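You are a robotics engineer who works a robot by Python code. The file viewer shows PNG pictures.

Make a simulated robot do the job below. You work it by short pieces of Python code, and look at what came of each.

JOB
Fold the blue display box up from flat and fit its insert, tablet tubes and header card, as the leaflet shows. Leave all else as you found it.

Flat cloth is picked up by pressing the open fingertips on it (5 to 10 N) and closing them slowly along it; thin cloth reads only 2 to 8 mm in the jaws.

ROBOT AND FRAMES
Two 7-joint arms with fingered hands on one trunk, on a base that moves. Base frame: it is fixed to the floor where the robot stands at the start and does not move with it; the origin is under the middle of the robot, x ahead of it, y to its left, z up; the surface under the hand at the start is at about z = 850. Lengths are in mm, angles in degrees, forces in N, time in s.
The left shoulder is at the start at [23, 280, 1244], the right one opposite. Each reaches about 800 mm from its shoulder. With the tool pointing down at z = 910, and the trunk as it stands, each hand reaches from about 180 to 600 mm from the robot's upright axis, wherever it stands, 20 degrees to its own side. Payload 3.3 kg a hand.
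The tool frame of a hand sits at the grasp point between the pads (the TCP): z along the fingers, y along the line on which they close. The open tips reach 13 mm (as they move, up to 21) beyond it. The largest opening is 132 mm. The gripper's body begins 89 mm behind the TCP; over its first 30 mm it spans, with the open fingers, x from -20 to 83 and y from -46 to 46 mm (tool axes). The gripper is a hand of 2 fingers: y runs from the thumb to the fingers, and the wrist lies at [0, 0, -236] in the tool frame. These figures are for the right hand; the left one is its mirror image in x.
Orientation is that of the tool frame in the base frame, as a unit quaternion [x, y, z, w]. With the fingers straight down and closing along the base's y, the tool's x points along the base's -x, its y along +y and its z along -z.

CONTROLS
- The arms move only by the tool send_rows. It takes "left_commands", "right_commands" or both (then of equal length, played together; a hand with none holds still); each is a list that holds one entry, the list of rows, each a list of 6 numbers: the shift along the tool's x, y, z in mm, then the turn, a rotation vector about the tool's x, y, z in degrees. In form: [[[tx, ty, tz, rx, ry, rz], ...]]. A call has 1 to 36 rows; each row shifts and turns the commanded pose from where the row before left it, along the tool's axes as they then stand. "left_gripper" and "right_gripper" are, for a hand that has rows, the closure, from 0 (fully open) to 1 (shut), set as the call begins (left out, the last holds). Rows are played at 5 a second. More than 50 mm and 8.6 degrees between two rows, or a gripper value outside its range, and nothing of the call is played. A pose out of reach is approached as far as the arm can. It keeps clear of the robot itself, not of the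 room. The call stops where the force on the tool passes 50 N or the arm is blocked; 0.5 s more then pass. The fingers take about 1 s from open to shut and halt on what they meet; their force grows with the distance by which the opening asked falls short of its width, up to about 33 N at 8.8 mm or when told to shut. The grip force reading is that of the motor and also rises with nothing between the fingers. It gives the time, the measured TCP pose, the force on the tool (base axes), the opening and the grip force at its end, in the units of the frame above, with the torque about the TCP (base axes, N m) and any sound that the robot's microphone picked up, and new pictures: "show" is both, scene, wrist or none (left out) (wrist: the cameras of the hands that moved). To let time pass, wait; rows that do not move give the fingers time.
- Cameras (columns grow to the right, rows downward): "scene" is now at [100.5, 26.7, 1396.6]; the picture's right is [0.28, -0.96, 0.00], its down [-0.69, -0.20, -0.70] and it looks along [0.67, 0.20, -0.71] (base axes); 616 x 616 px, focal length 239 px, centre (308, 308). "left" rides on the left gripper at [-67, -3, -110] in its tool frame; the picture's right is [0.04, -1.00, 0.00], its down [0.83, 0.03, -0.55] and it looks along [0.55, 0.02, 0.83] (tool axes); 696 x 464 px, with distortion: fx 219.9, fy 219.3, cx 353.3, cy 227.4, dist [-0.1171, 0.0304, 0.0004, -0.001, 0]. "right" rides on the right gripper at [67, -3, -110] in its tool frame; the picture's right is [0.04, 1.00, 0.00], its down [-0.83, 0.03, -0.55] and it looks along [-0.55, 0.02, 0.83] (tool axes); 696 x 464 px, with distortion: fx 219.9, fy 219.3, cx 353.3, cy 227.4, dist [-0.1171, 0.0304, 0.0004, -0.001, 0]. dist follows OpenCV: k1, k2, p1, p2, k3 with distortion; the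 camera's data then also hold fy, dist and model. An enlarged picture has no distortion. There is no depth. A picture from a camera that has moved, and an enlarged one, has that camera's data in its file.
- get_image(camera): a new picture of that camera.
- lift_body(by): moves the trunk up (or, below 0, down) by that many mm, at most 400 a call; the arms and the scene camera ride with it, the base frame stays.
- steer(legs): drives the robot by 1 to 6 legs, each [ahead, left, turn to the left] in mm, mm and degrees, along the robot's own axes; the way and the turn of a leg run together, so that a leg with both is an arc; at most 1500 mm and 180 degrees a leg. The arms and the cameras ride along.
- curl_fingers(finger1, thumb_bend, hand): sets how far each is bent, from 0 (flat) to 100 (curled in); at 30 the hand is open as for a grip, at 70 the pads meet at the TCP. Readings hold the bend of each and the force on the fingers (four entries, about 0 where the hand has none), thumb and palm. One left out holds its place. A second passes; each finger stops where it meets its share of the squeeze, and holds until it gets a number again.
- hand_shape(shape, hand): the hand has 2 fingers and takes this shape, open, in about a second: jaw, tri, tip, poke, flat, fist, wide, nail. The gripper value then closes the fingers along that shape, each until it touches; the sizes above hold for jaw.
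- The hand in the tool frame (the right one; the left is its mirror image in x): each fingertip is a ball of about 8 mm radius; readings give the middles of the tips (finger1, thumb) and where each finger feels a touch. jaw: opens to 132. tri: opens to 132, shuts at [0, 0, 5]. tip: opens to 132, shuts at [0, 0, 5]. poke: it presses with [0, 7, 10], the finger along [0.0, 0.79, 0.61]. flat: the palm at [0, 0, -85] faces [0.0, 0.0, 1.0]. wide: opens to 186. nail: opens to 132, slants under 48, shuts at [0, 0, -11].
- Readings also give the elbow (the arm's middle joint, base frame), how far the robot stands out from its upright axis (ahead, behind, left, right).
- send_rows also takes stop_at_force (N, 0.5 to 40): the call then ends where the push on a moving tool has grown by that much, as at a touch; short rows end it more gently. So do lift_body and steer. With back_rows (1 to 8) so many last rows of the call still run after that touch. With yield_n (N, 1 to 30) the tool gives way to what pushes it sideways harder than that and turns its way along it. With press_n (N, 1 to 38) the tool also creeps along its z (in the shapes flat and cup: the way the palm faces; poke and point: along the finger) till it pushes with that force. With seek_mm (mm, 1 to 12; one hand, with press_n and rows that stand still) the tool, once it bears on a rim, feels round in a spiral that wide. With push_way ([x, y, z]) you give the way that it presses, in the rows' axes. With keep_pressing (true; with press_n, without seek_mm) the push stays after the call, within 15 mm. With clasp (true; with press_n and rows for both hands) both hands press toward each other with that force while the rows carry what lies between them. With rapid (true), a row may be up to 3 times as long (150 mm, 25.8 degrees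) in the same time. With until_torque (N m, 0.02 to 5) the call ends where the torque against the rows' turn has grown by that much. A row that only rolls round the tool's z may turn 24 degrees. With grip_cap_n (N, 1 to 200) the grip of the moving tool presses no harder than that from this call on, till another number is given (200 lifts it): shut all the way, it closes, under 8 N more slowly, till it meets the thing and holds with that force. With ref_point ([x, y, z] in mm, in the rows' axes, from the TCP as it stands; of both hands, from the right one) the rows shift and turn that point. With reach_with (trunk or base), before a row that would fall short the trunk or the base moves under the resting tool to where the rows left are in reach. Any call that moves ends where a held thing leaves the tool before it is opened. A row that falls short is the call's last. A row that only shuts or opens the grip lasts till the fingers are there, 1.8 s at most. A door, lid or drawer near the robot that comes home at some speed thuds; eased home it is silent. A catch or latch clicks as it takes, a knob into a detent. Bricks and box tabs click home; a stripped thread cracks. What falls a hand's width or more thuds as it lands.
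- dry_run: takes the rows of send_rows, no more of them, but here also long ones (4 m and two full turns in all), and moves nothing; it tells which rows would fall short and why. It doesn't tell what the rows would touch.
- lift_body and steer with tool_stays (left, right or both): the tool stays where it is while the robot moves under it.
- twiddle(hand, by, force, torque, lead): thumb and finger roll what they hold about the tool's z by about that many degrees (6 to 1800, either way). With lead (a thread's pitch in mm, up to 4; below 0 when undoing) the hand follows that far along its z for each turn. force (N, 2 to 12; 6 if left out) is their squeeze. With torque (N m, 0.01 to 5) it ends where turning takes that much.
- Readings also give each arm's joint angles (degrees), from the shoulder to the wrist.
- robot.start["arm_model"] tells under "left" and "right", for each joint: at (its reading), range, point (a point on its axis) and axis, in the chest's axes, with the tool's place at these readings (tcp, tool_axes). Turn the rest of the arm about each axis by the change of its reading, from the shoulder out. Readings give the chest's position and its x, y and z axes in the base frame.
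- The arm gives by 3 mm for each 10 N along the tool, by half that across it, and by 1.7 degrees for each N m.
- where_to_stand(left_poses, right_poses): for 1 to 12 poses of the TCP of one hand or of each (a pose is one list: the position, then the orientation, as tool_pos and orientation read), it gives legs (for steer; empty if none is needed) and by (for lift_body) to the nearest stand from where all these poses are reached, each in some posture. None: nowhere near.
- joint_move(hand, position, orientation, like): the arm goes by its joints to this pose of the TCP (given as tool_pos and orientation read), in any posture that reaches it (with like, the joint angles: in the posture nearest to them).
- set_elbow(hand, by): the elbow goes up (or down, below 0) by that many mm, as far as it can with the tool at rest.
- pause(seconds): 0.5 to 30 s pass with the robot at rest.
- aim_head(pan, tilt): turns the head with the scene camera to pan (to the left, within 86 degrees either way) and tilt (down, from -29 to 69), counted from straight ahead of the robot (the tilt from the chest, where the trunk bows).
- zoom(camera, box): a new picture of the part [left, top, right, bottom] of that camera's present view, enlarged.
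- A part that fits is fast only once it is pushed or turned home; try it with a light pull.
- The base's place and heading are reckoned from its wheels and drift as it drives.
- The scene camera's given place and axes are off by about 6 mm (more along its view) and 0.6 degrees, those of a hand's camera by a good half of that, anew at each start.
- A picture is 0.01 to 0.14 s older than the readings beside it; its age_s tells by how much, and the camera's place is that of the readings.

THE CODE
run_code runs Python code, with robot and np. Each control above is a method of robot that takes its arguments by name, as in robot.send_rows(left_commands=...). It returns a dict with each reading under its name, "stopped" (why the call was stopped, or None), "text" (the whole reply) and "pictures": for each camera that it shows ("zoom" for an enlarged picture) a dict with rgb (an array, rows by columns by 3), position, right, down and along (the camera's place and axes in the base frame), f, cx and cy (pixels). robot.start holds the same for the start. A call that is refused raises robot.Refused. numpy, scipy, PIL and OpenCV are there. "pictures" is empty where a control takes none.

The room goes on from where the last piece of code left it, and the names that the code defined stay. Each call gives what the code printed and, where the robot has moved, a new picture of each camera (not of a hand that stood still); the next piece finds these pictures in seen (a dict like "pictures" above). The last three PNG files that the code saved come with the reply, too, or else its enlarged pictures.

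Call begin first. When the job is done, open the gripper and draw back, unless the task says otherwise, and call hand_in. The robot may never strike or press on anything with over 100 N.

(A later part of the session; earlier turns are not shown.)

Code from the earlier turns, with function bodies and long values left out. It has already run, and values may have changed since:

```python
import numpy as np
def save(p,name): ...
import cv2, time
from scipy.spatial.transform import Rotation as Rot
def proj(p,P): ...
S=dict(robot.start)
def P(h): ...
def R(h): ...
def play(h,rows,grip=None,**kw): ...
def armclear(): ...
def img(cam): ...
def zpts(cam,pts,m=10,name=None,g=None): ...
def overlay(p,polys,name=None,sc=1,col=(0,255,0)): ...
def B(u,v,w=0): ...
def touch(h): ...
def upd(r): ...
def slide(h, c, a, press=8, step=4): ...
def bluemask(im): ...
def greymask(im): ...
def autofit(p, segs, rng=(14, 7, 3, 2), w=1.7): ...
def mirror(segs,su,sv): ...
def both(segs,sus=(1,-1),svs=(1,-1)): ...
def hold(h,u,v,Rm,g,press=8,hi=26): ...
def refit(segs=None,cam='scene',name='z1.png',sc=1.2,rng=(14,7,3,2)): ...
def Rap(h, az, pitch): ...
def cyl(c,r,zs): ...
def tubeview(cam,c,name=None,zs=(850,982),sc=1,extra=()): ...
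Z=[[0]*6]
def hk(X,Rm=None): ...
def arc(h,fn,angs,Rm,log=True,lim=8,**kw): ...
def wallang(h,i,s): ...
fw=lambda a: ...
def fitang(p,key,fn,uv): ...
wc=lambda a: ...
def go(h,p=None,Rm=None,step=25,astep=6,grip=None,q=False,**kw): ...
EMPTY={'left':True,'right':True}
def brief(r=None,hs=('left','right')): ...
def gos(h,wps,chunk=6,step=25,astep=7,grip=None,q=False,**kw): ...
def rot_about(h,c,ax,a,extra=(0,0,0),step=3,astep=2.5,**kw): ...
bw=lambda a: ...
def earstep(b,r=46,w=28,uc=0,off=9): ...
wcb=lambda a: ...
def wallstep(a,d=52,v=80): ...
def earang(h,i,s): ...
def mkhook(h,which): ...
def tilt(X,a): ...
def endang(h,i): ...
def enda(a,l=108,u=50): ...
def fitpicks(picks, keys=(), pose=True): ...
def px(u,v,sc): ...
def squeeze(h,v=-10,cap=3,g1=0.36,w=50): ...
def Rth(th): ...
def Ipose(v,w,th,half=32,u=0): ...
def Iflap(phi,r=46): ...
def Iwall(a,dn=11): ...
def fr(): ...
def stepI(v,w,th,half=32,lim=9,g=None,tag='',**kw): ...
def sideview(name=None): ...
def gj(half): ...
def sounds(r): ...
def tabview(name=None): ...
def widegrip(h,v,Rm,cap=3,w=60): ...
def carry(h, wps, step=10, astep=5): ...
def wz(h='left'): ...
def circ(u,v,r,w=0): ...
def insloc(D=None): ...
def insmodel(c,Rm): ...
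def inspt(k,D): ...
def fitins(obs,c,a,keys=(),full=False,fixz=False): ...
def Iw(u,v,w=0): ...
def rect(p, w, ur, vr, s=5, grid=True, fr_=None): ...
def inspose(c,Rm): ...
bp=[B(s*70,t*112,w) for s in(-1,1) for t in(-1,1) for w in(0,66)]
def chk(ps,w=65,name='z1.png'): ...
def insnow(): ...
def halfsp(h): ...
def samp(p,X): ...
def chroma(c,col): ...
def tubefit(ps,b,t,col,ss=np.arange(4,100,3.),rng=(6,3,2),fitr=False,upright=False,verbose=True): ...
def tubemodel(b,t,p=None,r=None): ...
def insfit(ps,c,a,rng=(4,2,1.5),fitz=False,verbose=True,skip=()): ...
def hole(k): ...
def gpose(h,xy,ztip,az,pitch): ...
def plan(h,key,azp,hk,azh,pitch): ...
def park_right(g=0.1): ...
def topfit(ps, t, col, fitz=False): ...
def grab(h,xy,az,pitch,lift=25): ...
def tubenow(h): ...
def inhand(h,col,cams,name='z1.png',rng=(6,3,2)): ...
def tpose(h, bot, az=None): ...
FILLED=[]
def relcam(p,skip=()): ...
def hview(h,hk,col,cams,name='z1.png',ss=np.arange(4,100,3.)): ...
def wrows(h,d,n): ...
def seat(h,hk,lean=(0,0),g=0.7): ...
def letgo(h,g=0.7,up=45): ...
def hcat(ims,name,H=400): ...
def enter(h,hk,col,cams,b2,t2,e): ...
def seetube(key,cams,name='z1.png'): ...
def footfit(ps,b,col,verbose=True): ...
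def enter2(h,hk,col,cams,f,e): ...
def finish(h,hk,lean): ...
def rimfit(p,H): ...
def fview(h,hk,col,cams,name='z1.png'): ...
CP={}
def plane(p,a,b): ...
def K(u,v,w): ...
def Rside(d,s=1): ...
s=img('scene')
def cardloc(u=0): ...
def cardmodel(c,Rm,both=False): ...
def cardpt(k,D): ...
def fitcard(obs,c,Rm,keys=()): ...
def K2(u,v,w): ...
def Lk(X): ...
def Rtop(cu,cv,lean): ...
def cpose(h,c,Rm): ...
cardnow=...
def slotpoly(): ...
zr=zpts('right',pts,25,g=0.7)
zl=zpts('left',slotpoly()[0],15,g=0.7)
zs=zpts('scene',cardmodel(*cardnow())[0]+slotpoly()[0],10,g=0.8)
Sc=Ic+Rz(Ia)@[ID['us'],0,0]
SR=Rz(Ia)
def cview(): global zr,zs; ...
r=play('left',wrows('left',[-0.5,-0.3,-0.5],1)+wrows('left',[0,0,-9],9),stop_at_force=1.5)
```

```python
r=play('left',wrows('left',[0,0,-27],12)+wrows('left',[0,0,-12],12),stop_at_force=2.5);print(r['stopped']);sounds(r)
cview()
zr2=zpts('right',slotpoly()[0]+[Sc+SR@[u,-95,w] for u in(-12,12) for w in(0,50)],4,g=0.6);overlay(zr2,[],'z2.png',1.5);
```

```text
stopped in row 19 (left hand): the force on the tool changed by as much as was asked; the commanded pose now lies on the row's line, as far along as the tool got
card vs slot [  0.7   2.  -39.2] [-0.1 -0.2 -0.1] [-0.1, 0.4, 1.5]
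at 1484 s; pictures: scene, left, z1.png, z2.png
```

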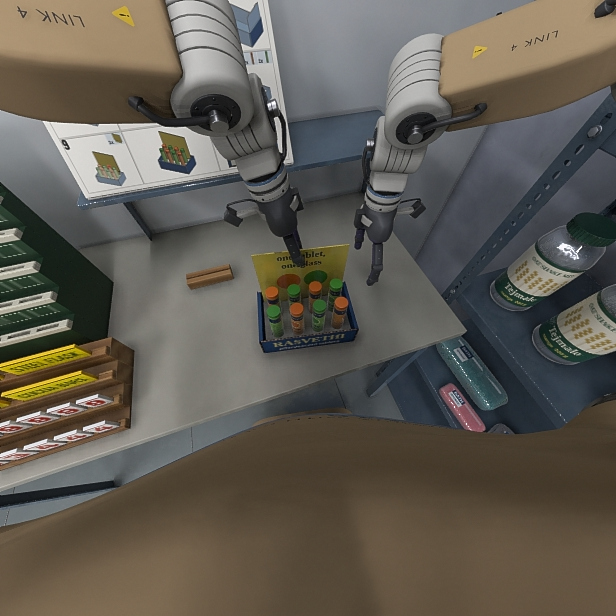

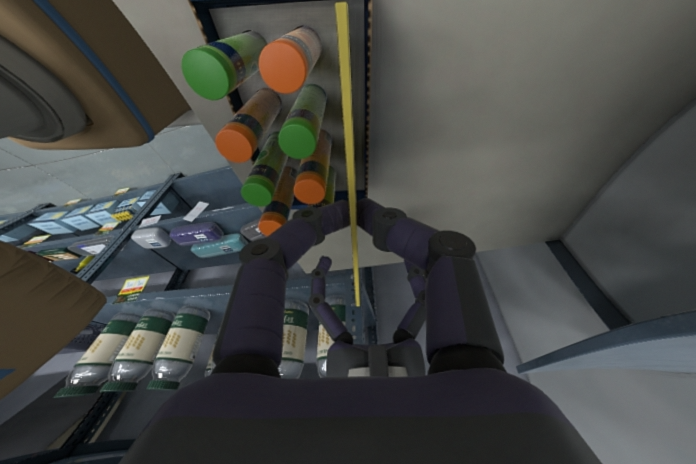

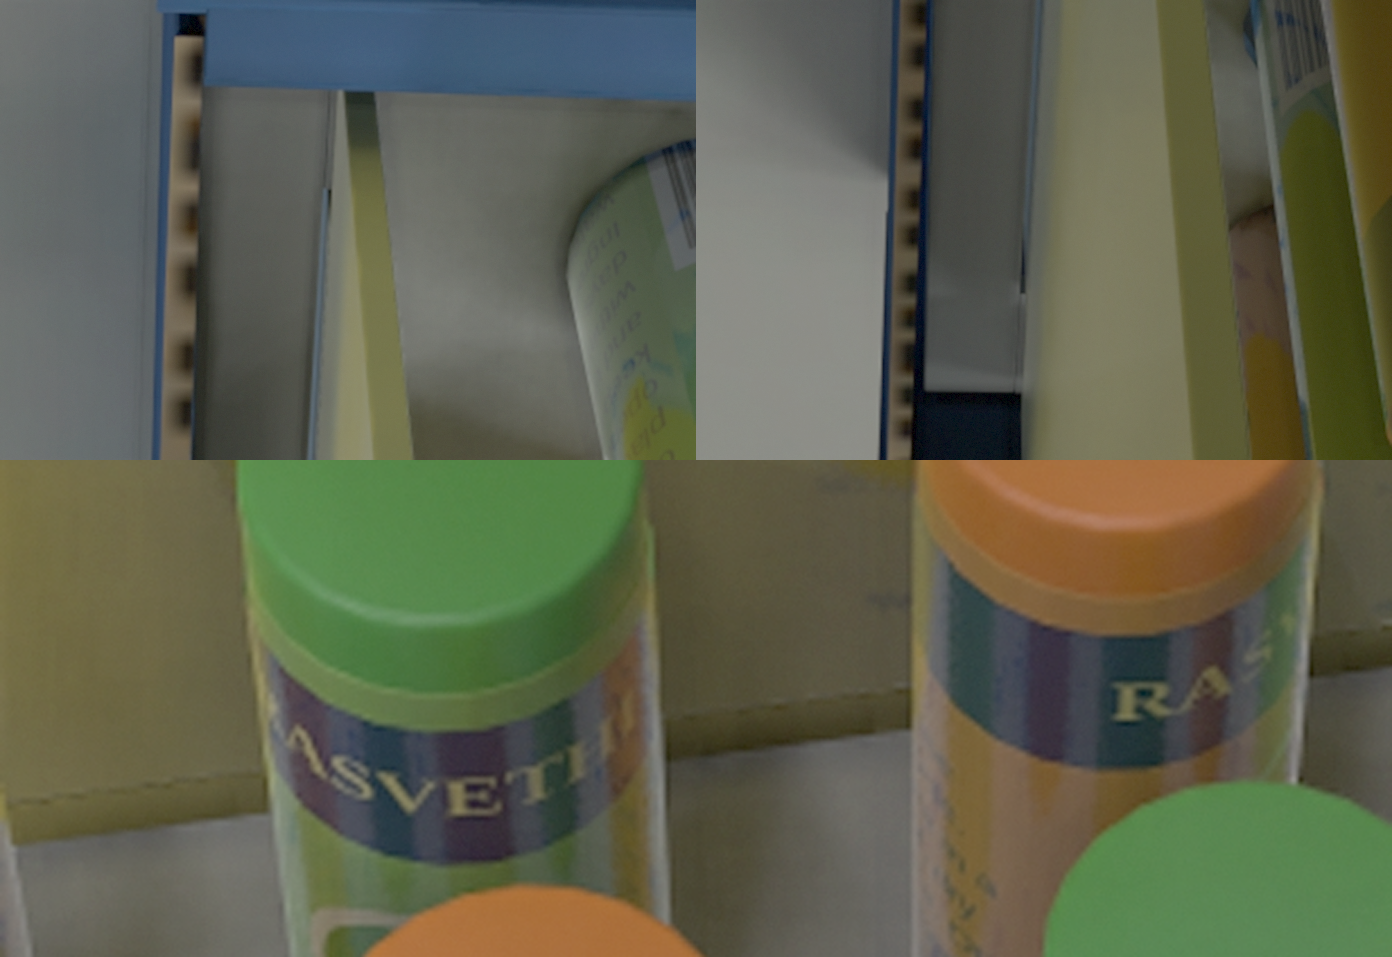

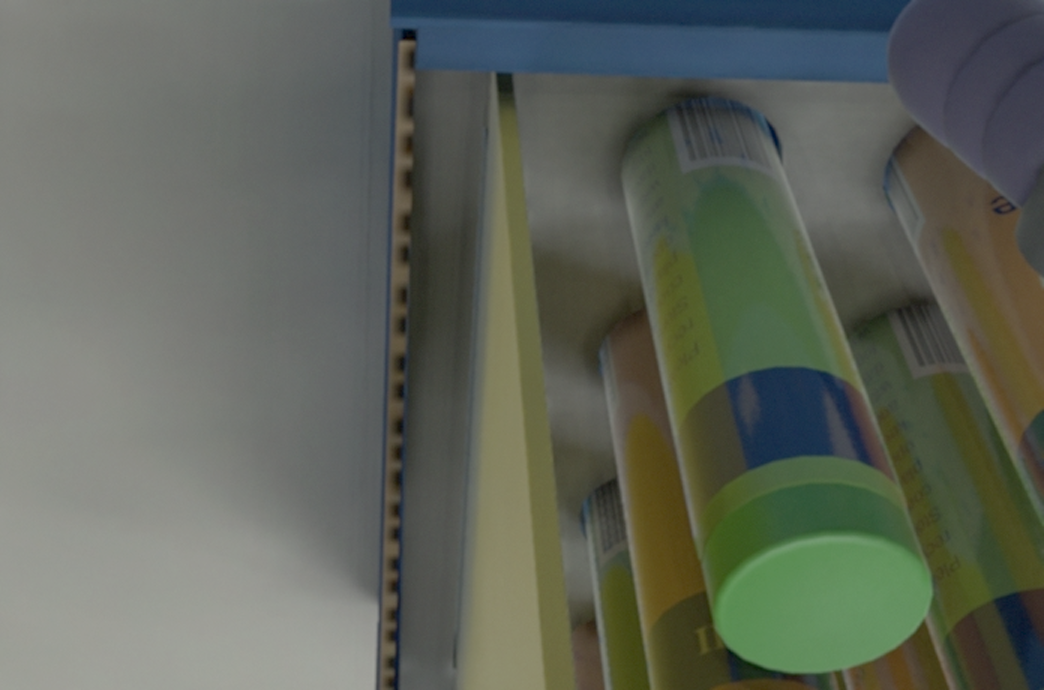

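```python
for i in range(3):
    r=play('left',wrows('left',[0,0,-1],1)+Z*2);print(SR.T@(cardnow()[0]-Sc),S['left_force']);sounds(r)
    if S['left_force'][2]>4.5:break
EMPTY['left']=True
for c_ in(12,4): play('left',Z*2,1.0,grip_cap_n=c_)
r=play('left',Z*4,0.82,grip_cap_n=200);sounds(r);print(S['left_force'],touch('left'))
r=go('left',P('left')+[0,0,60],step=10,q=True);sounds(r)
upd(robot.pause(seconds=1.5))
cview()
z=zpts('scene',bp+[B(50,-100,215),B(50,100,215)],5,g=0.7);save(z,'z2.png')
```

```text
[  1.1   1.9 -39.2] [0.4, 0.9, 1.8]
[  2.2   0.8 -39.4] [0.3, 1.1, 4.5]
[  2.1   0.9 -39.4] [-0.4, -0.1, 5.6]
[-0.3, 0.6, -0.4] None
card vs slot [ 2.3  1.4 18.2] [-0.1 -0.4 -0.1] [-0.7, -0.4, -0.4]
at 1492 s; pictures: scene, left, z1.png, z2.png
```

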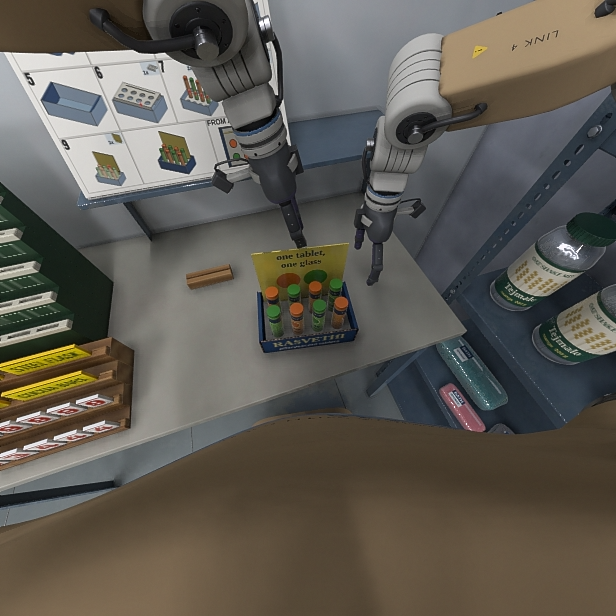

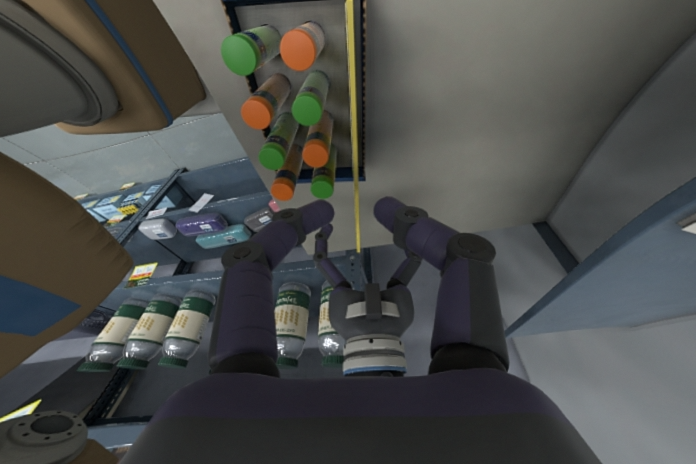

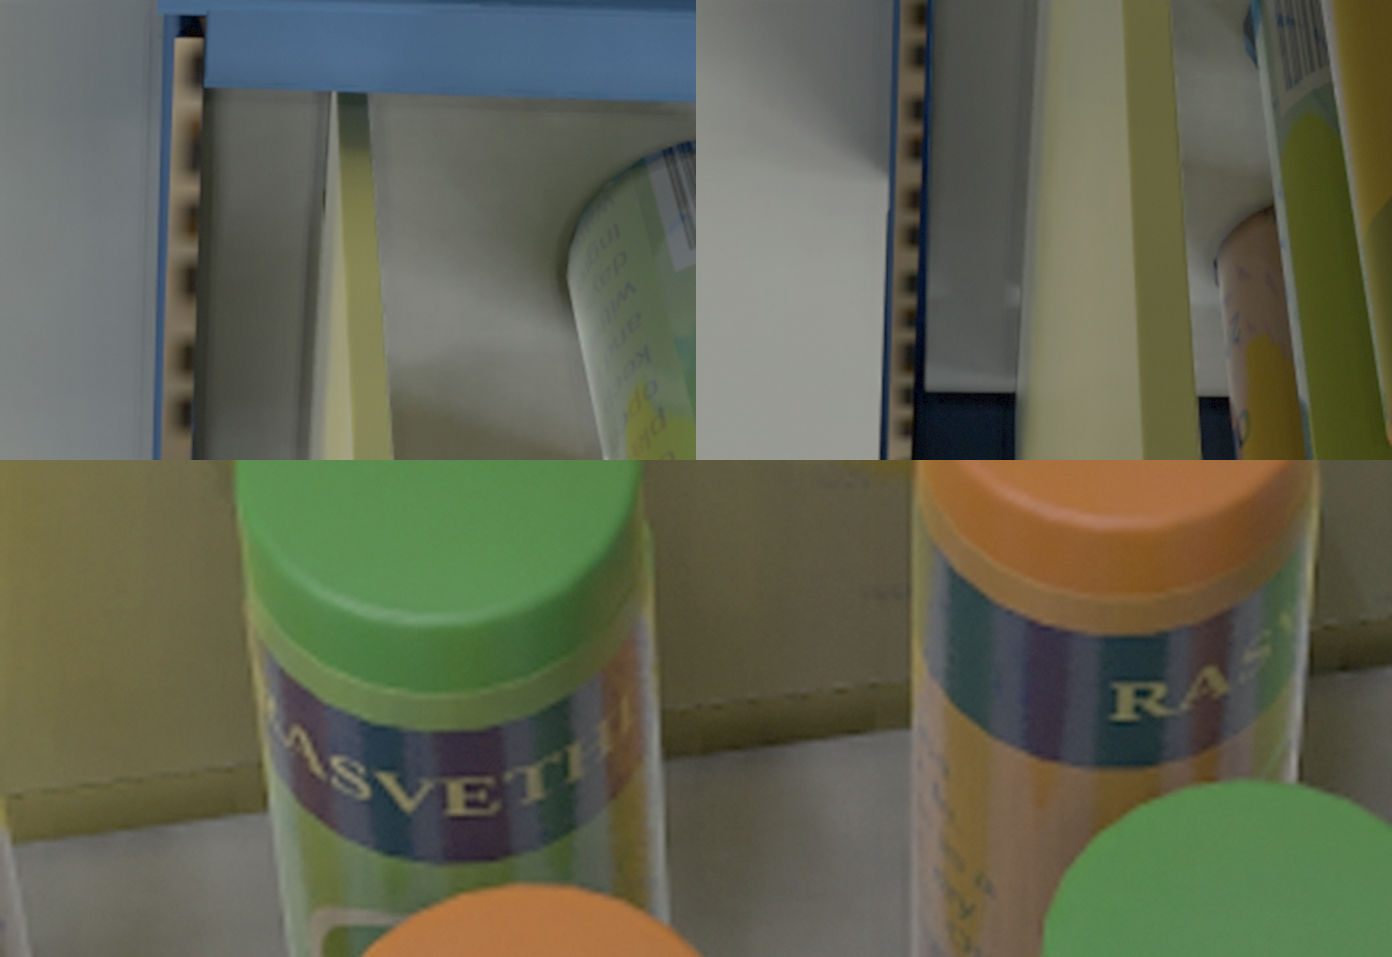

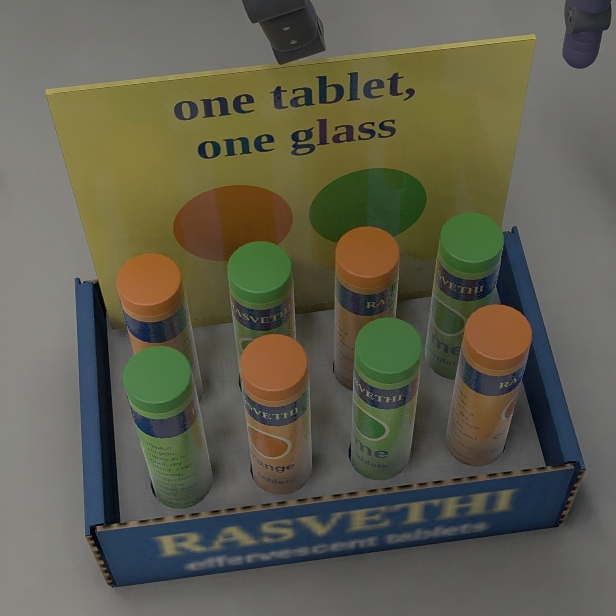

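```python
gos('left',[(P('left')+[0,30,25],R('left')),(np.r_[420,380,1120],Rap('left',-70,8))],step=20,q=True)
gos('right',[(np.r_[505,-15,1020],Rap('right',90,0))],chunk=3,q=True)
zr=zpts('right',[B(s*72,-112,w) for s in(-1,1) for w in(0,70)]+[B(0,100,140)],6,g=0.6)
gos('right',[(np.r_[430,-20,1060],Rap('right',80,3))],chunk=2,q=True,grip=0.0)
play('left',Z*5,0.0)
r=upd(robot.steer(legs=[[-90,0,0]]));print(S['robot x, y, heading'],r['stopped'],armclear())
upd(robot.pause(seconds=3))
z=zpts('scene',bp+[B(50,-100,215),B(50,100,215)],8,g=0.7);overlay(z,[],'z1.png',1.6)
zl=zpts('left',bp+[B(50,-100,215),B(50,100,215)],8,g=0.7);overlay(zl,[],'z2.png',1.6)
overlay(zr,[],'z3.png',1.6)
s=img('scene');print('holder corners now vs before',proj(s,np.array([CP['hR0'],CP['hL0']])))
```

```text
ELBOW NEAR RACK 73.32600000000001 [315.2, -214.0, 1405.2]
right t 1499.3 p [ 429.3  -18.5 1059. ] z [0.02, 0.06, -1.0] y [-0.99, 0.17, -0.01] F [0.8, 0.9, 0.0] w 131.2 gf 0.0
Traceback (most recent call last):
  File "code199", line 5, in <module>
    gos('right',[(np.r_[430,-20,1060],Rap('right',80,3))],chunk=2,q=True,grip=0.0)
    ~~~^^^^^^^^^^^^^^^^^^^^^^^^^^^^^^^^^^^^^^^^^^^^^^^^^^^^^^^^^^^^^^^^^^^^^^^^^^^
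  File "code59", line 33, in gos
    print('ELBOW NEAR RACK',armclear(),S['right_elbow']);brief(r,[h]);raise RuntimeError('rack')
                                                                      ^^^^^^^^^^^^^^^^^^^^^^^^^^
RuntimeError: rack
at 1499 s; pictures: scene, right, left, 1885_zoom.png
```

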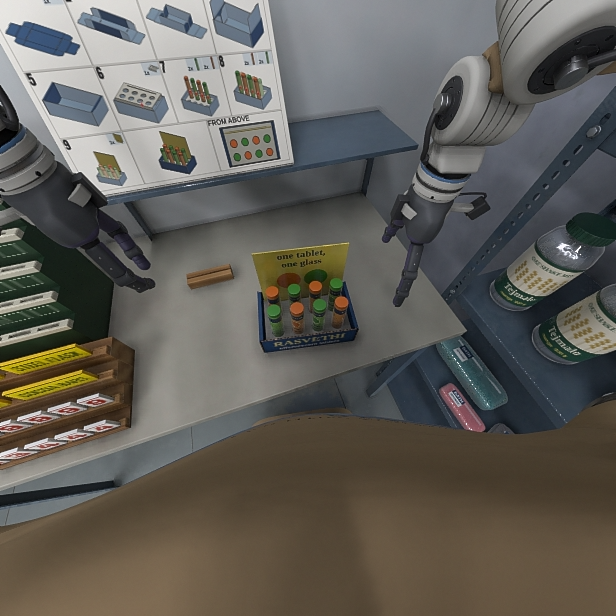

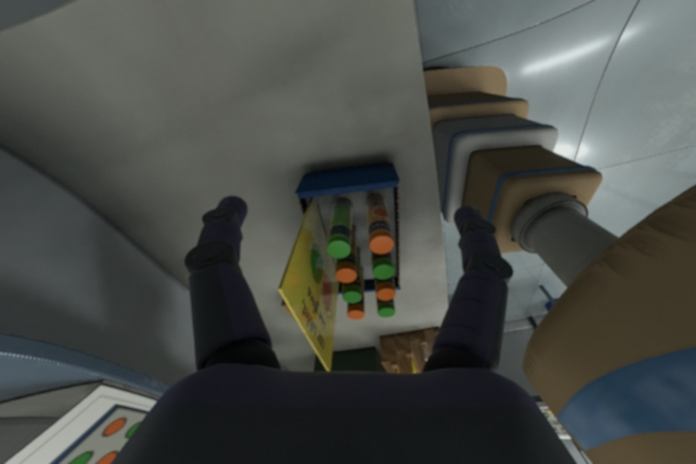

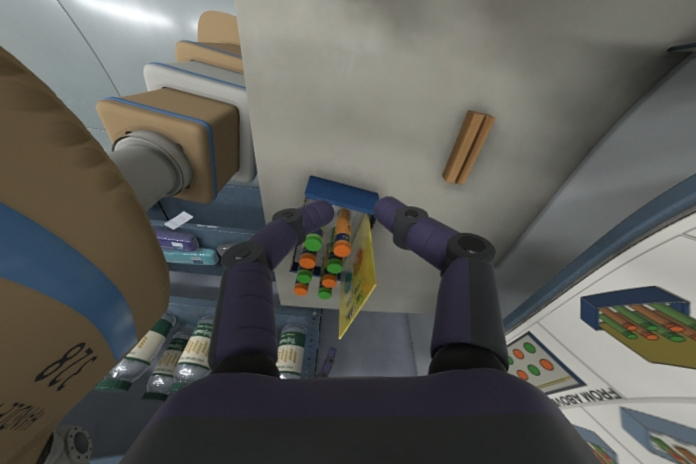

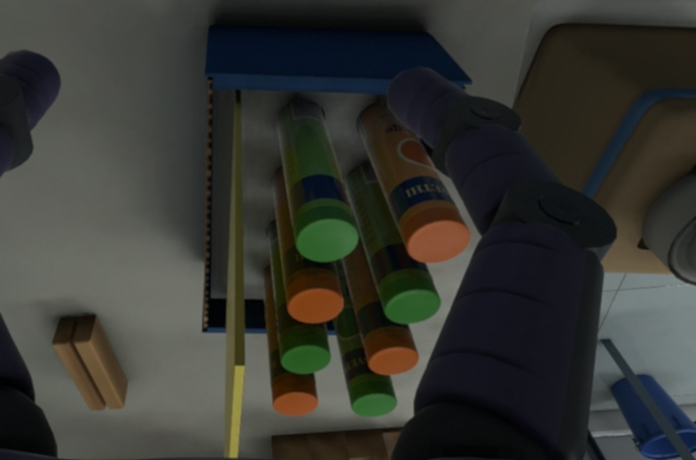

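```python
play('left',Z*5,0.0)
r=upd(robot.steer(legs=[[-100,25,0]]));print(S['robot x, y, heading'],r['stopped'],armclear());sounds(r)
r=upd(robot.pause(seconds=4));sounds(r)
z=zpts('scene',bp+[B(50,-100,215),B(50,100,215)],8,g=0.7);overlay(z,[],'z1.png',1.6)
zl=zpts('left',bp+[B(50,-100,215),B(50,100,215)],8,g=0.7);overlay(zl,[],'z2.png',1.6)
zh=zpts('scene',[CP[k] for k in('hR0','hL0','hR1','hL1')],15,g=0.8);overlay(zh,[[CP['hR0'],CP['hL0'],CP['hL1'],CP['hR1'],CP['hR0']]],'z3.png',0.8)
for k in FILLED:
    H=hole(k);col='o' if k in('b1','b3','f2','f4') else 'g';print(k,col,topfit([z],np.r_[H[:2],987],col))
print(P('left'),P('right'),S['left_grip_width'],S['right_grip_width'])
```

```text
[-23.4, 202.2, 0.3] None 112.57650000000001
b4 g [(1.1, 1.03)]
b3 o [(1.9, 1.0)]
b2 g [(1.1, 0.98)]
b1 o [(1.8, 0.97)]
f2 o [(1.0, 0.86)]
f1 g [(2.5, 0.86)]
f4 o [(0.9, 0.92)]
f3 g [(1.9, 0.88)]
[ 319.9  402.6 1118.6] [ 330.2    4.3 1059.2] 131.7 131.3
at 1508 s; pictures: scene, right, left, z1.png, z2.png, z3.png
```

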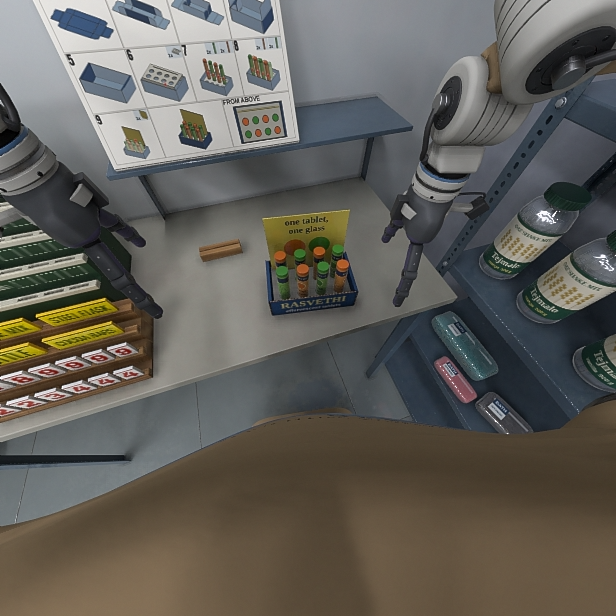

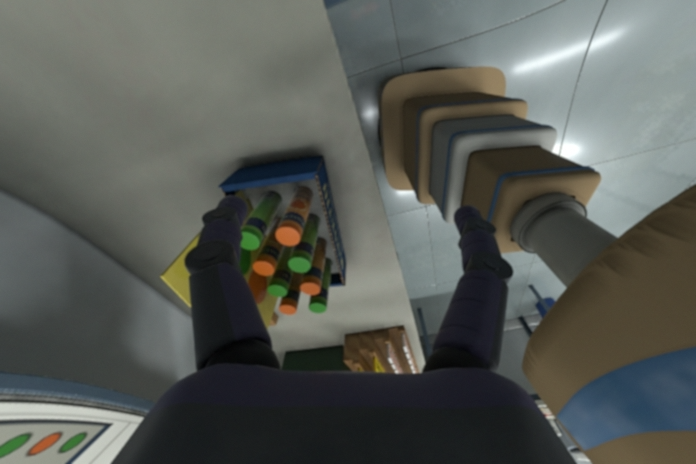

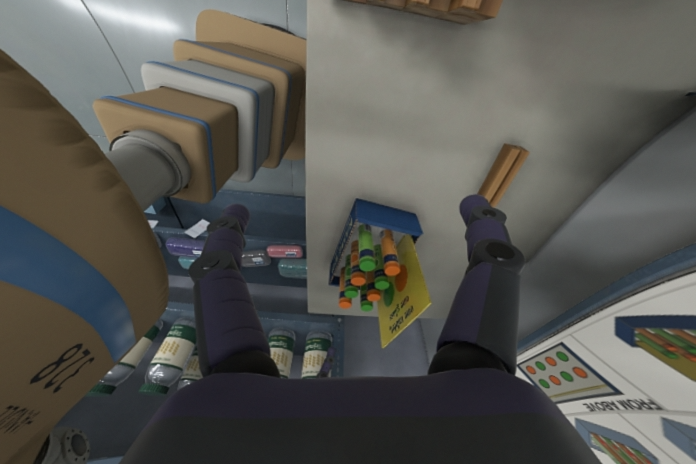

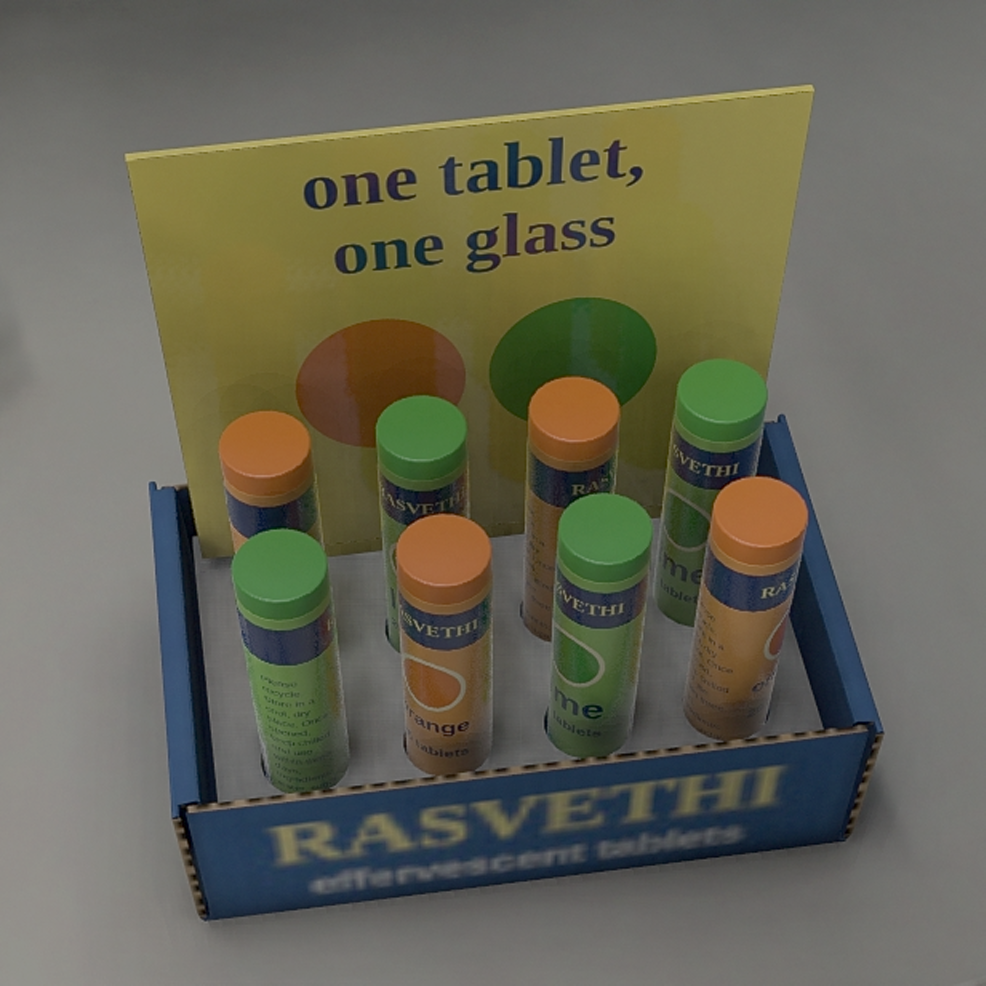

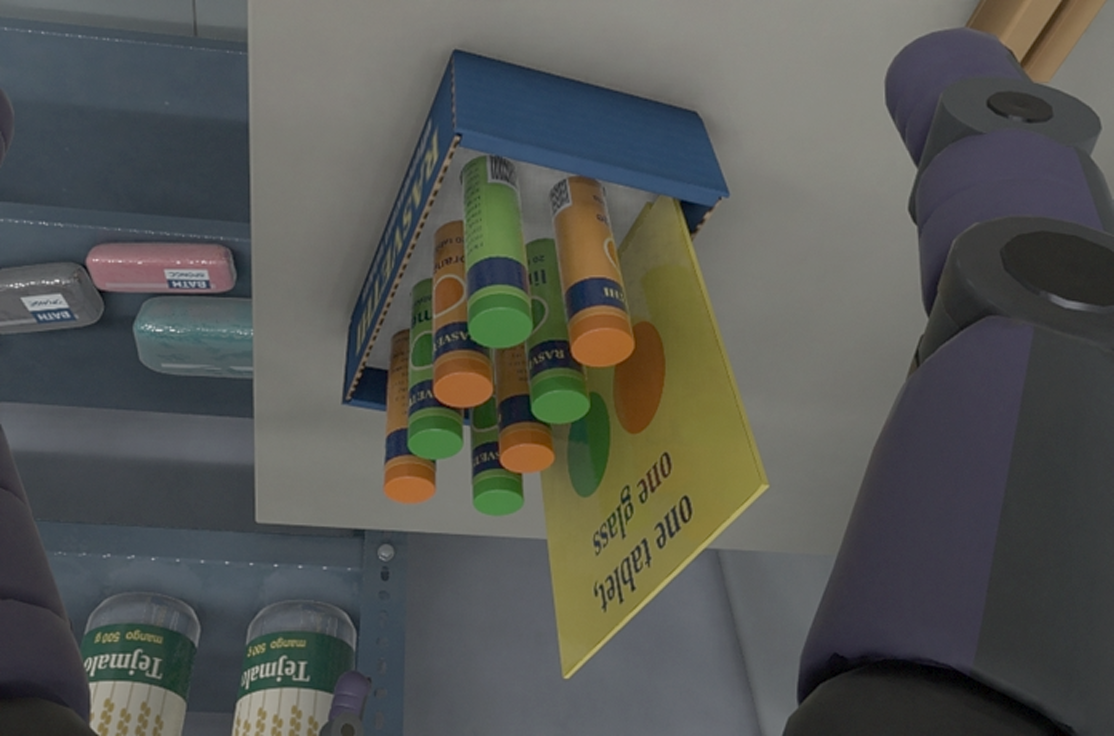

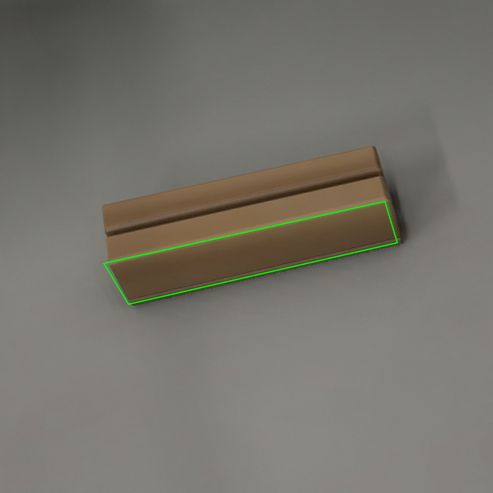

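Request:
hand_in()

```text
Handed in.
```

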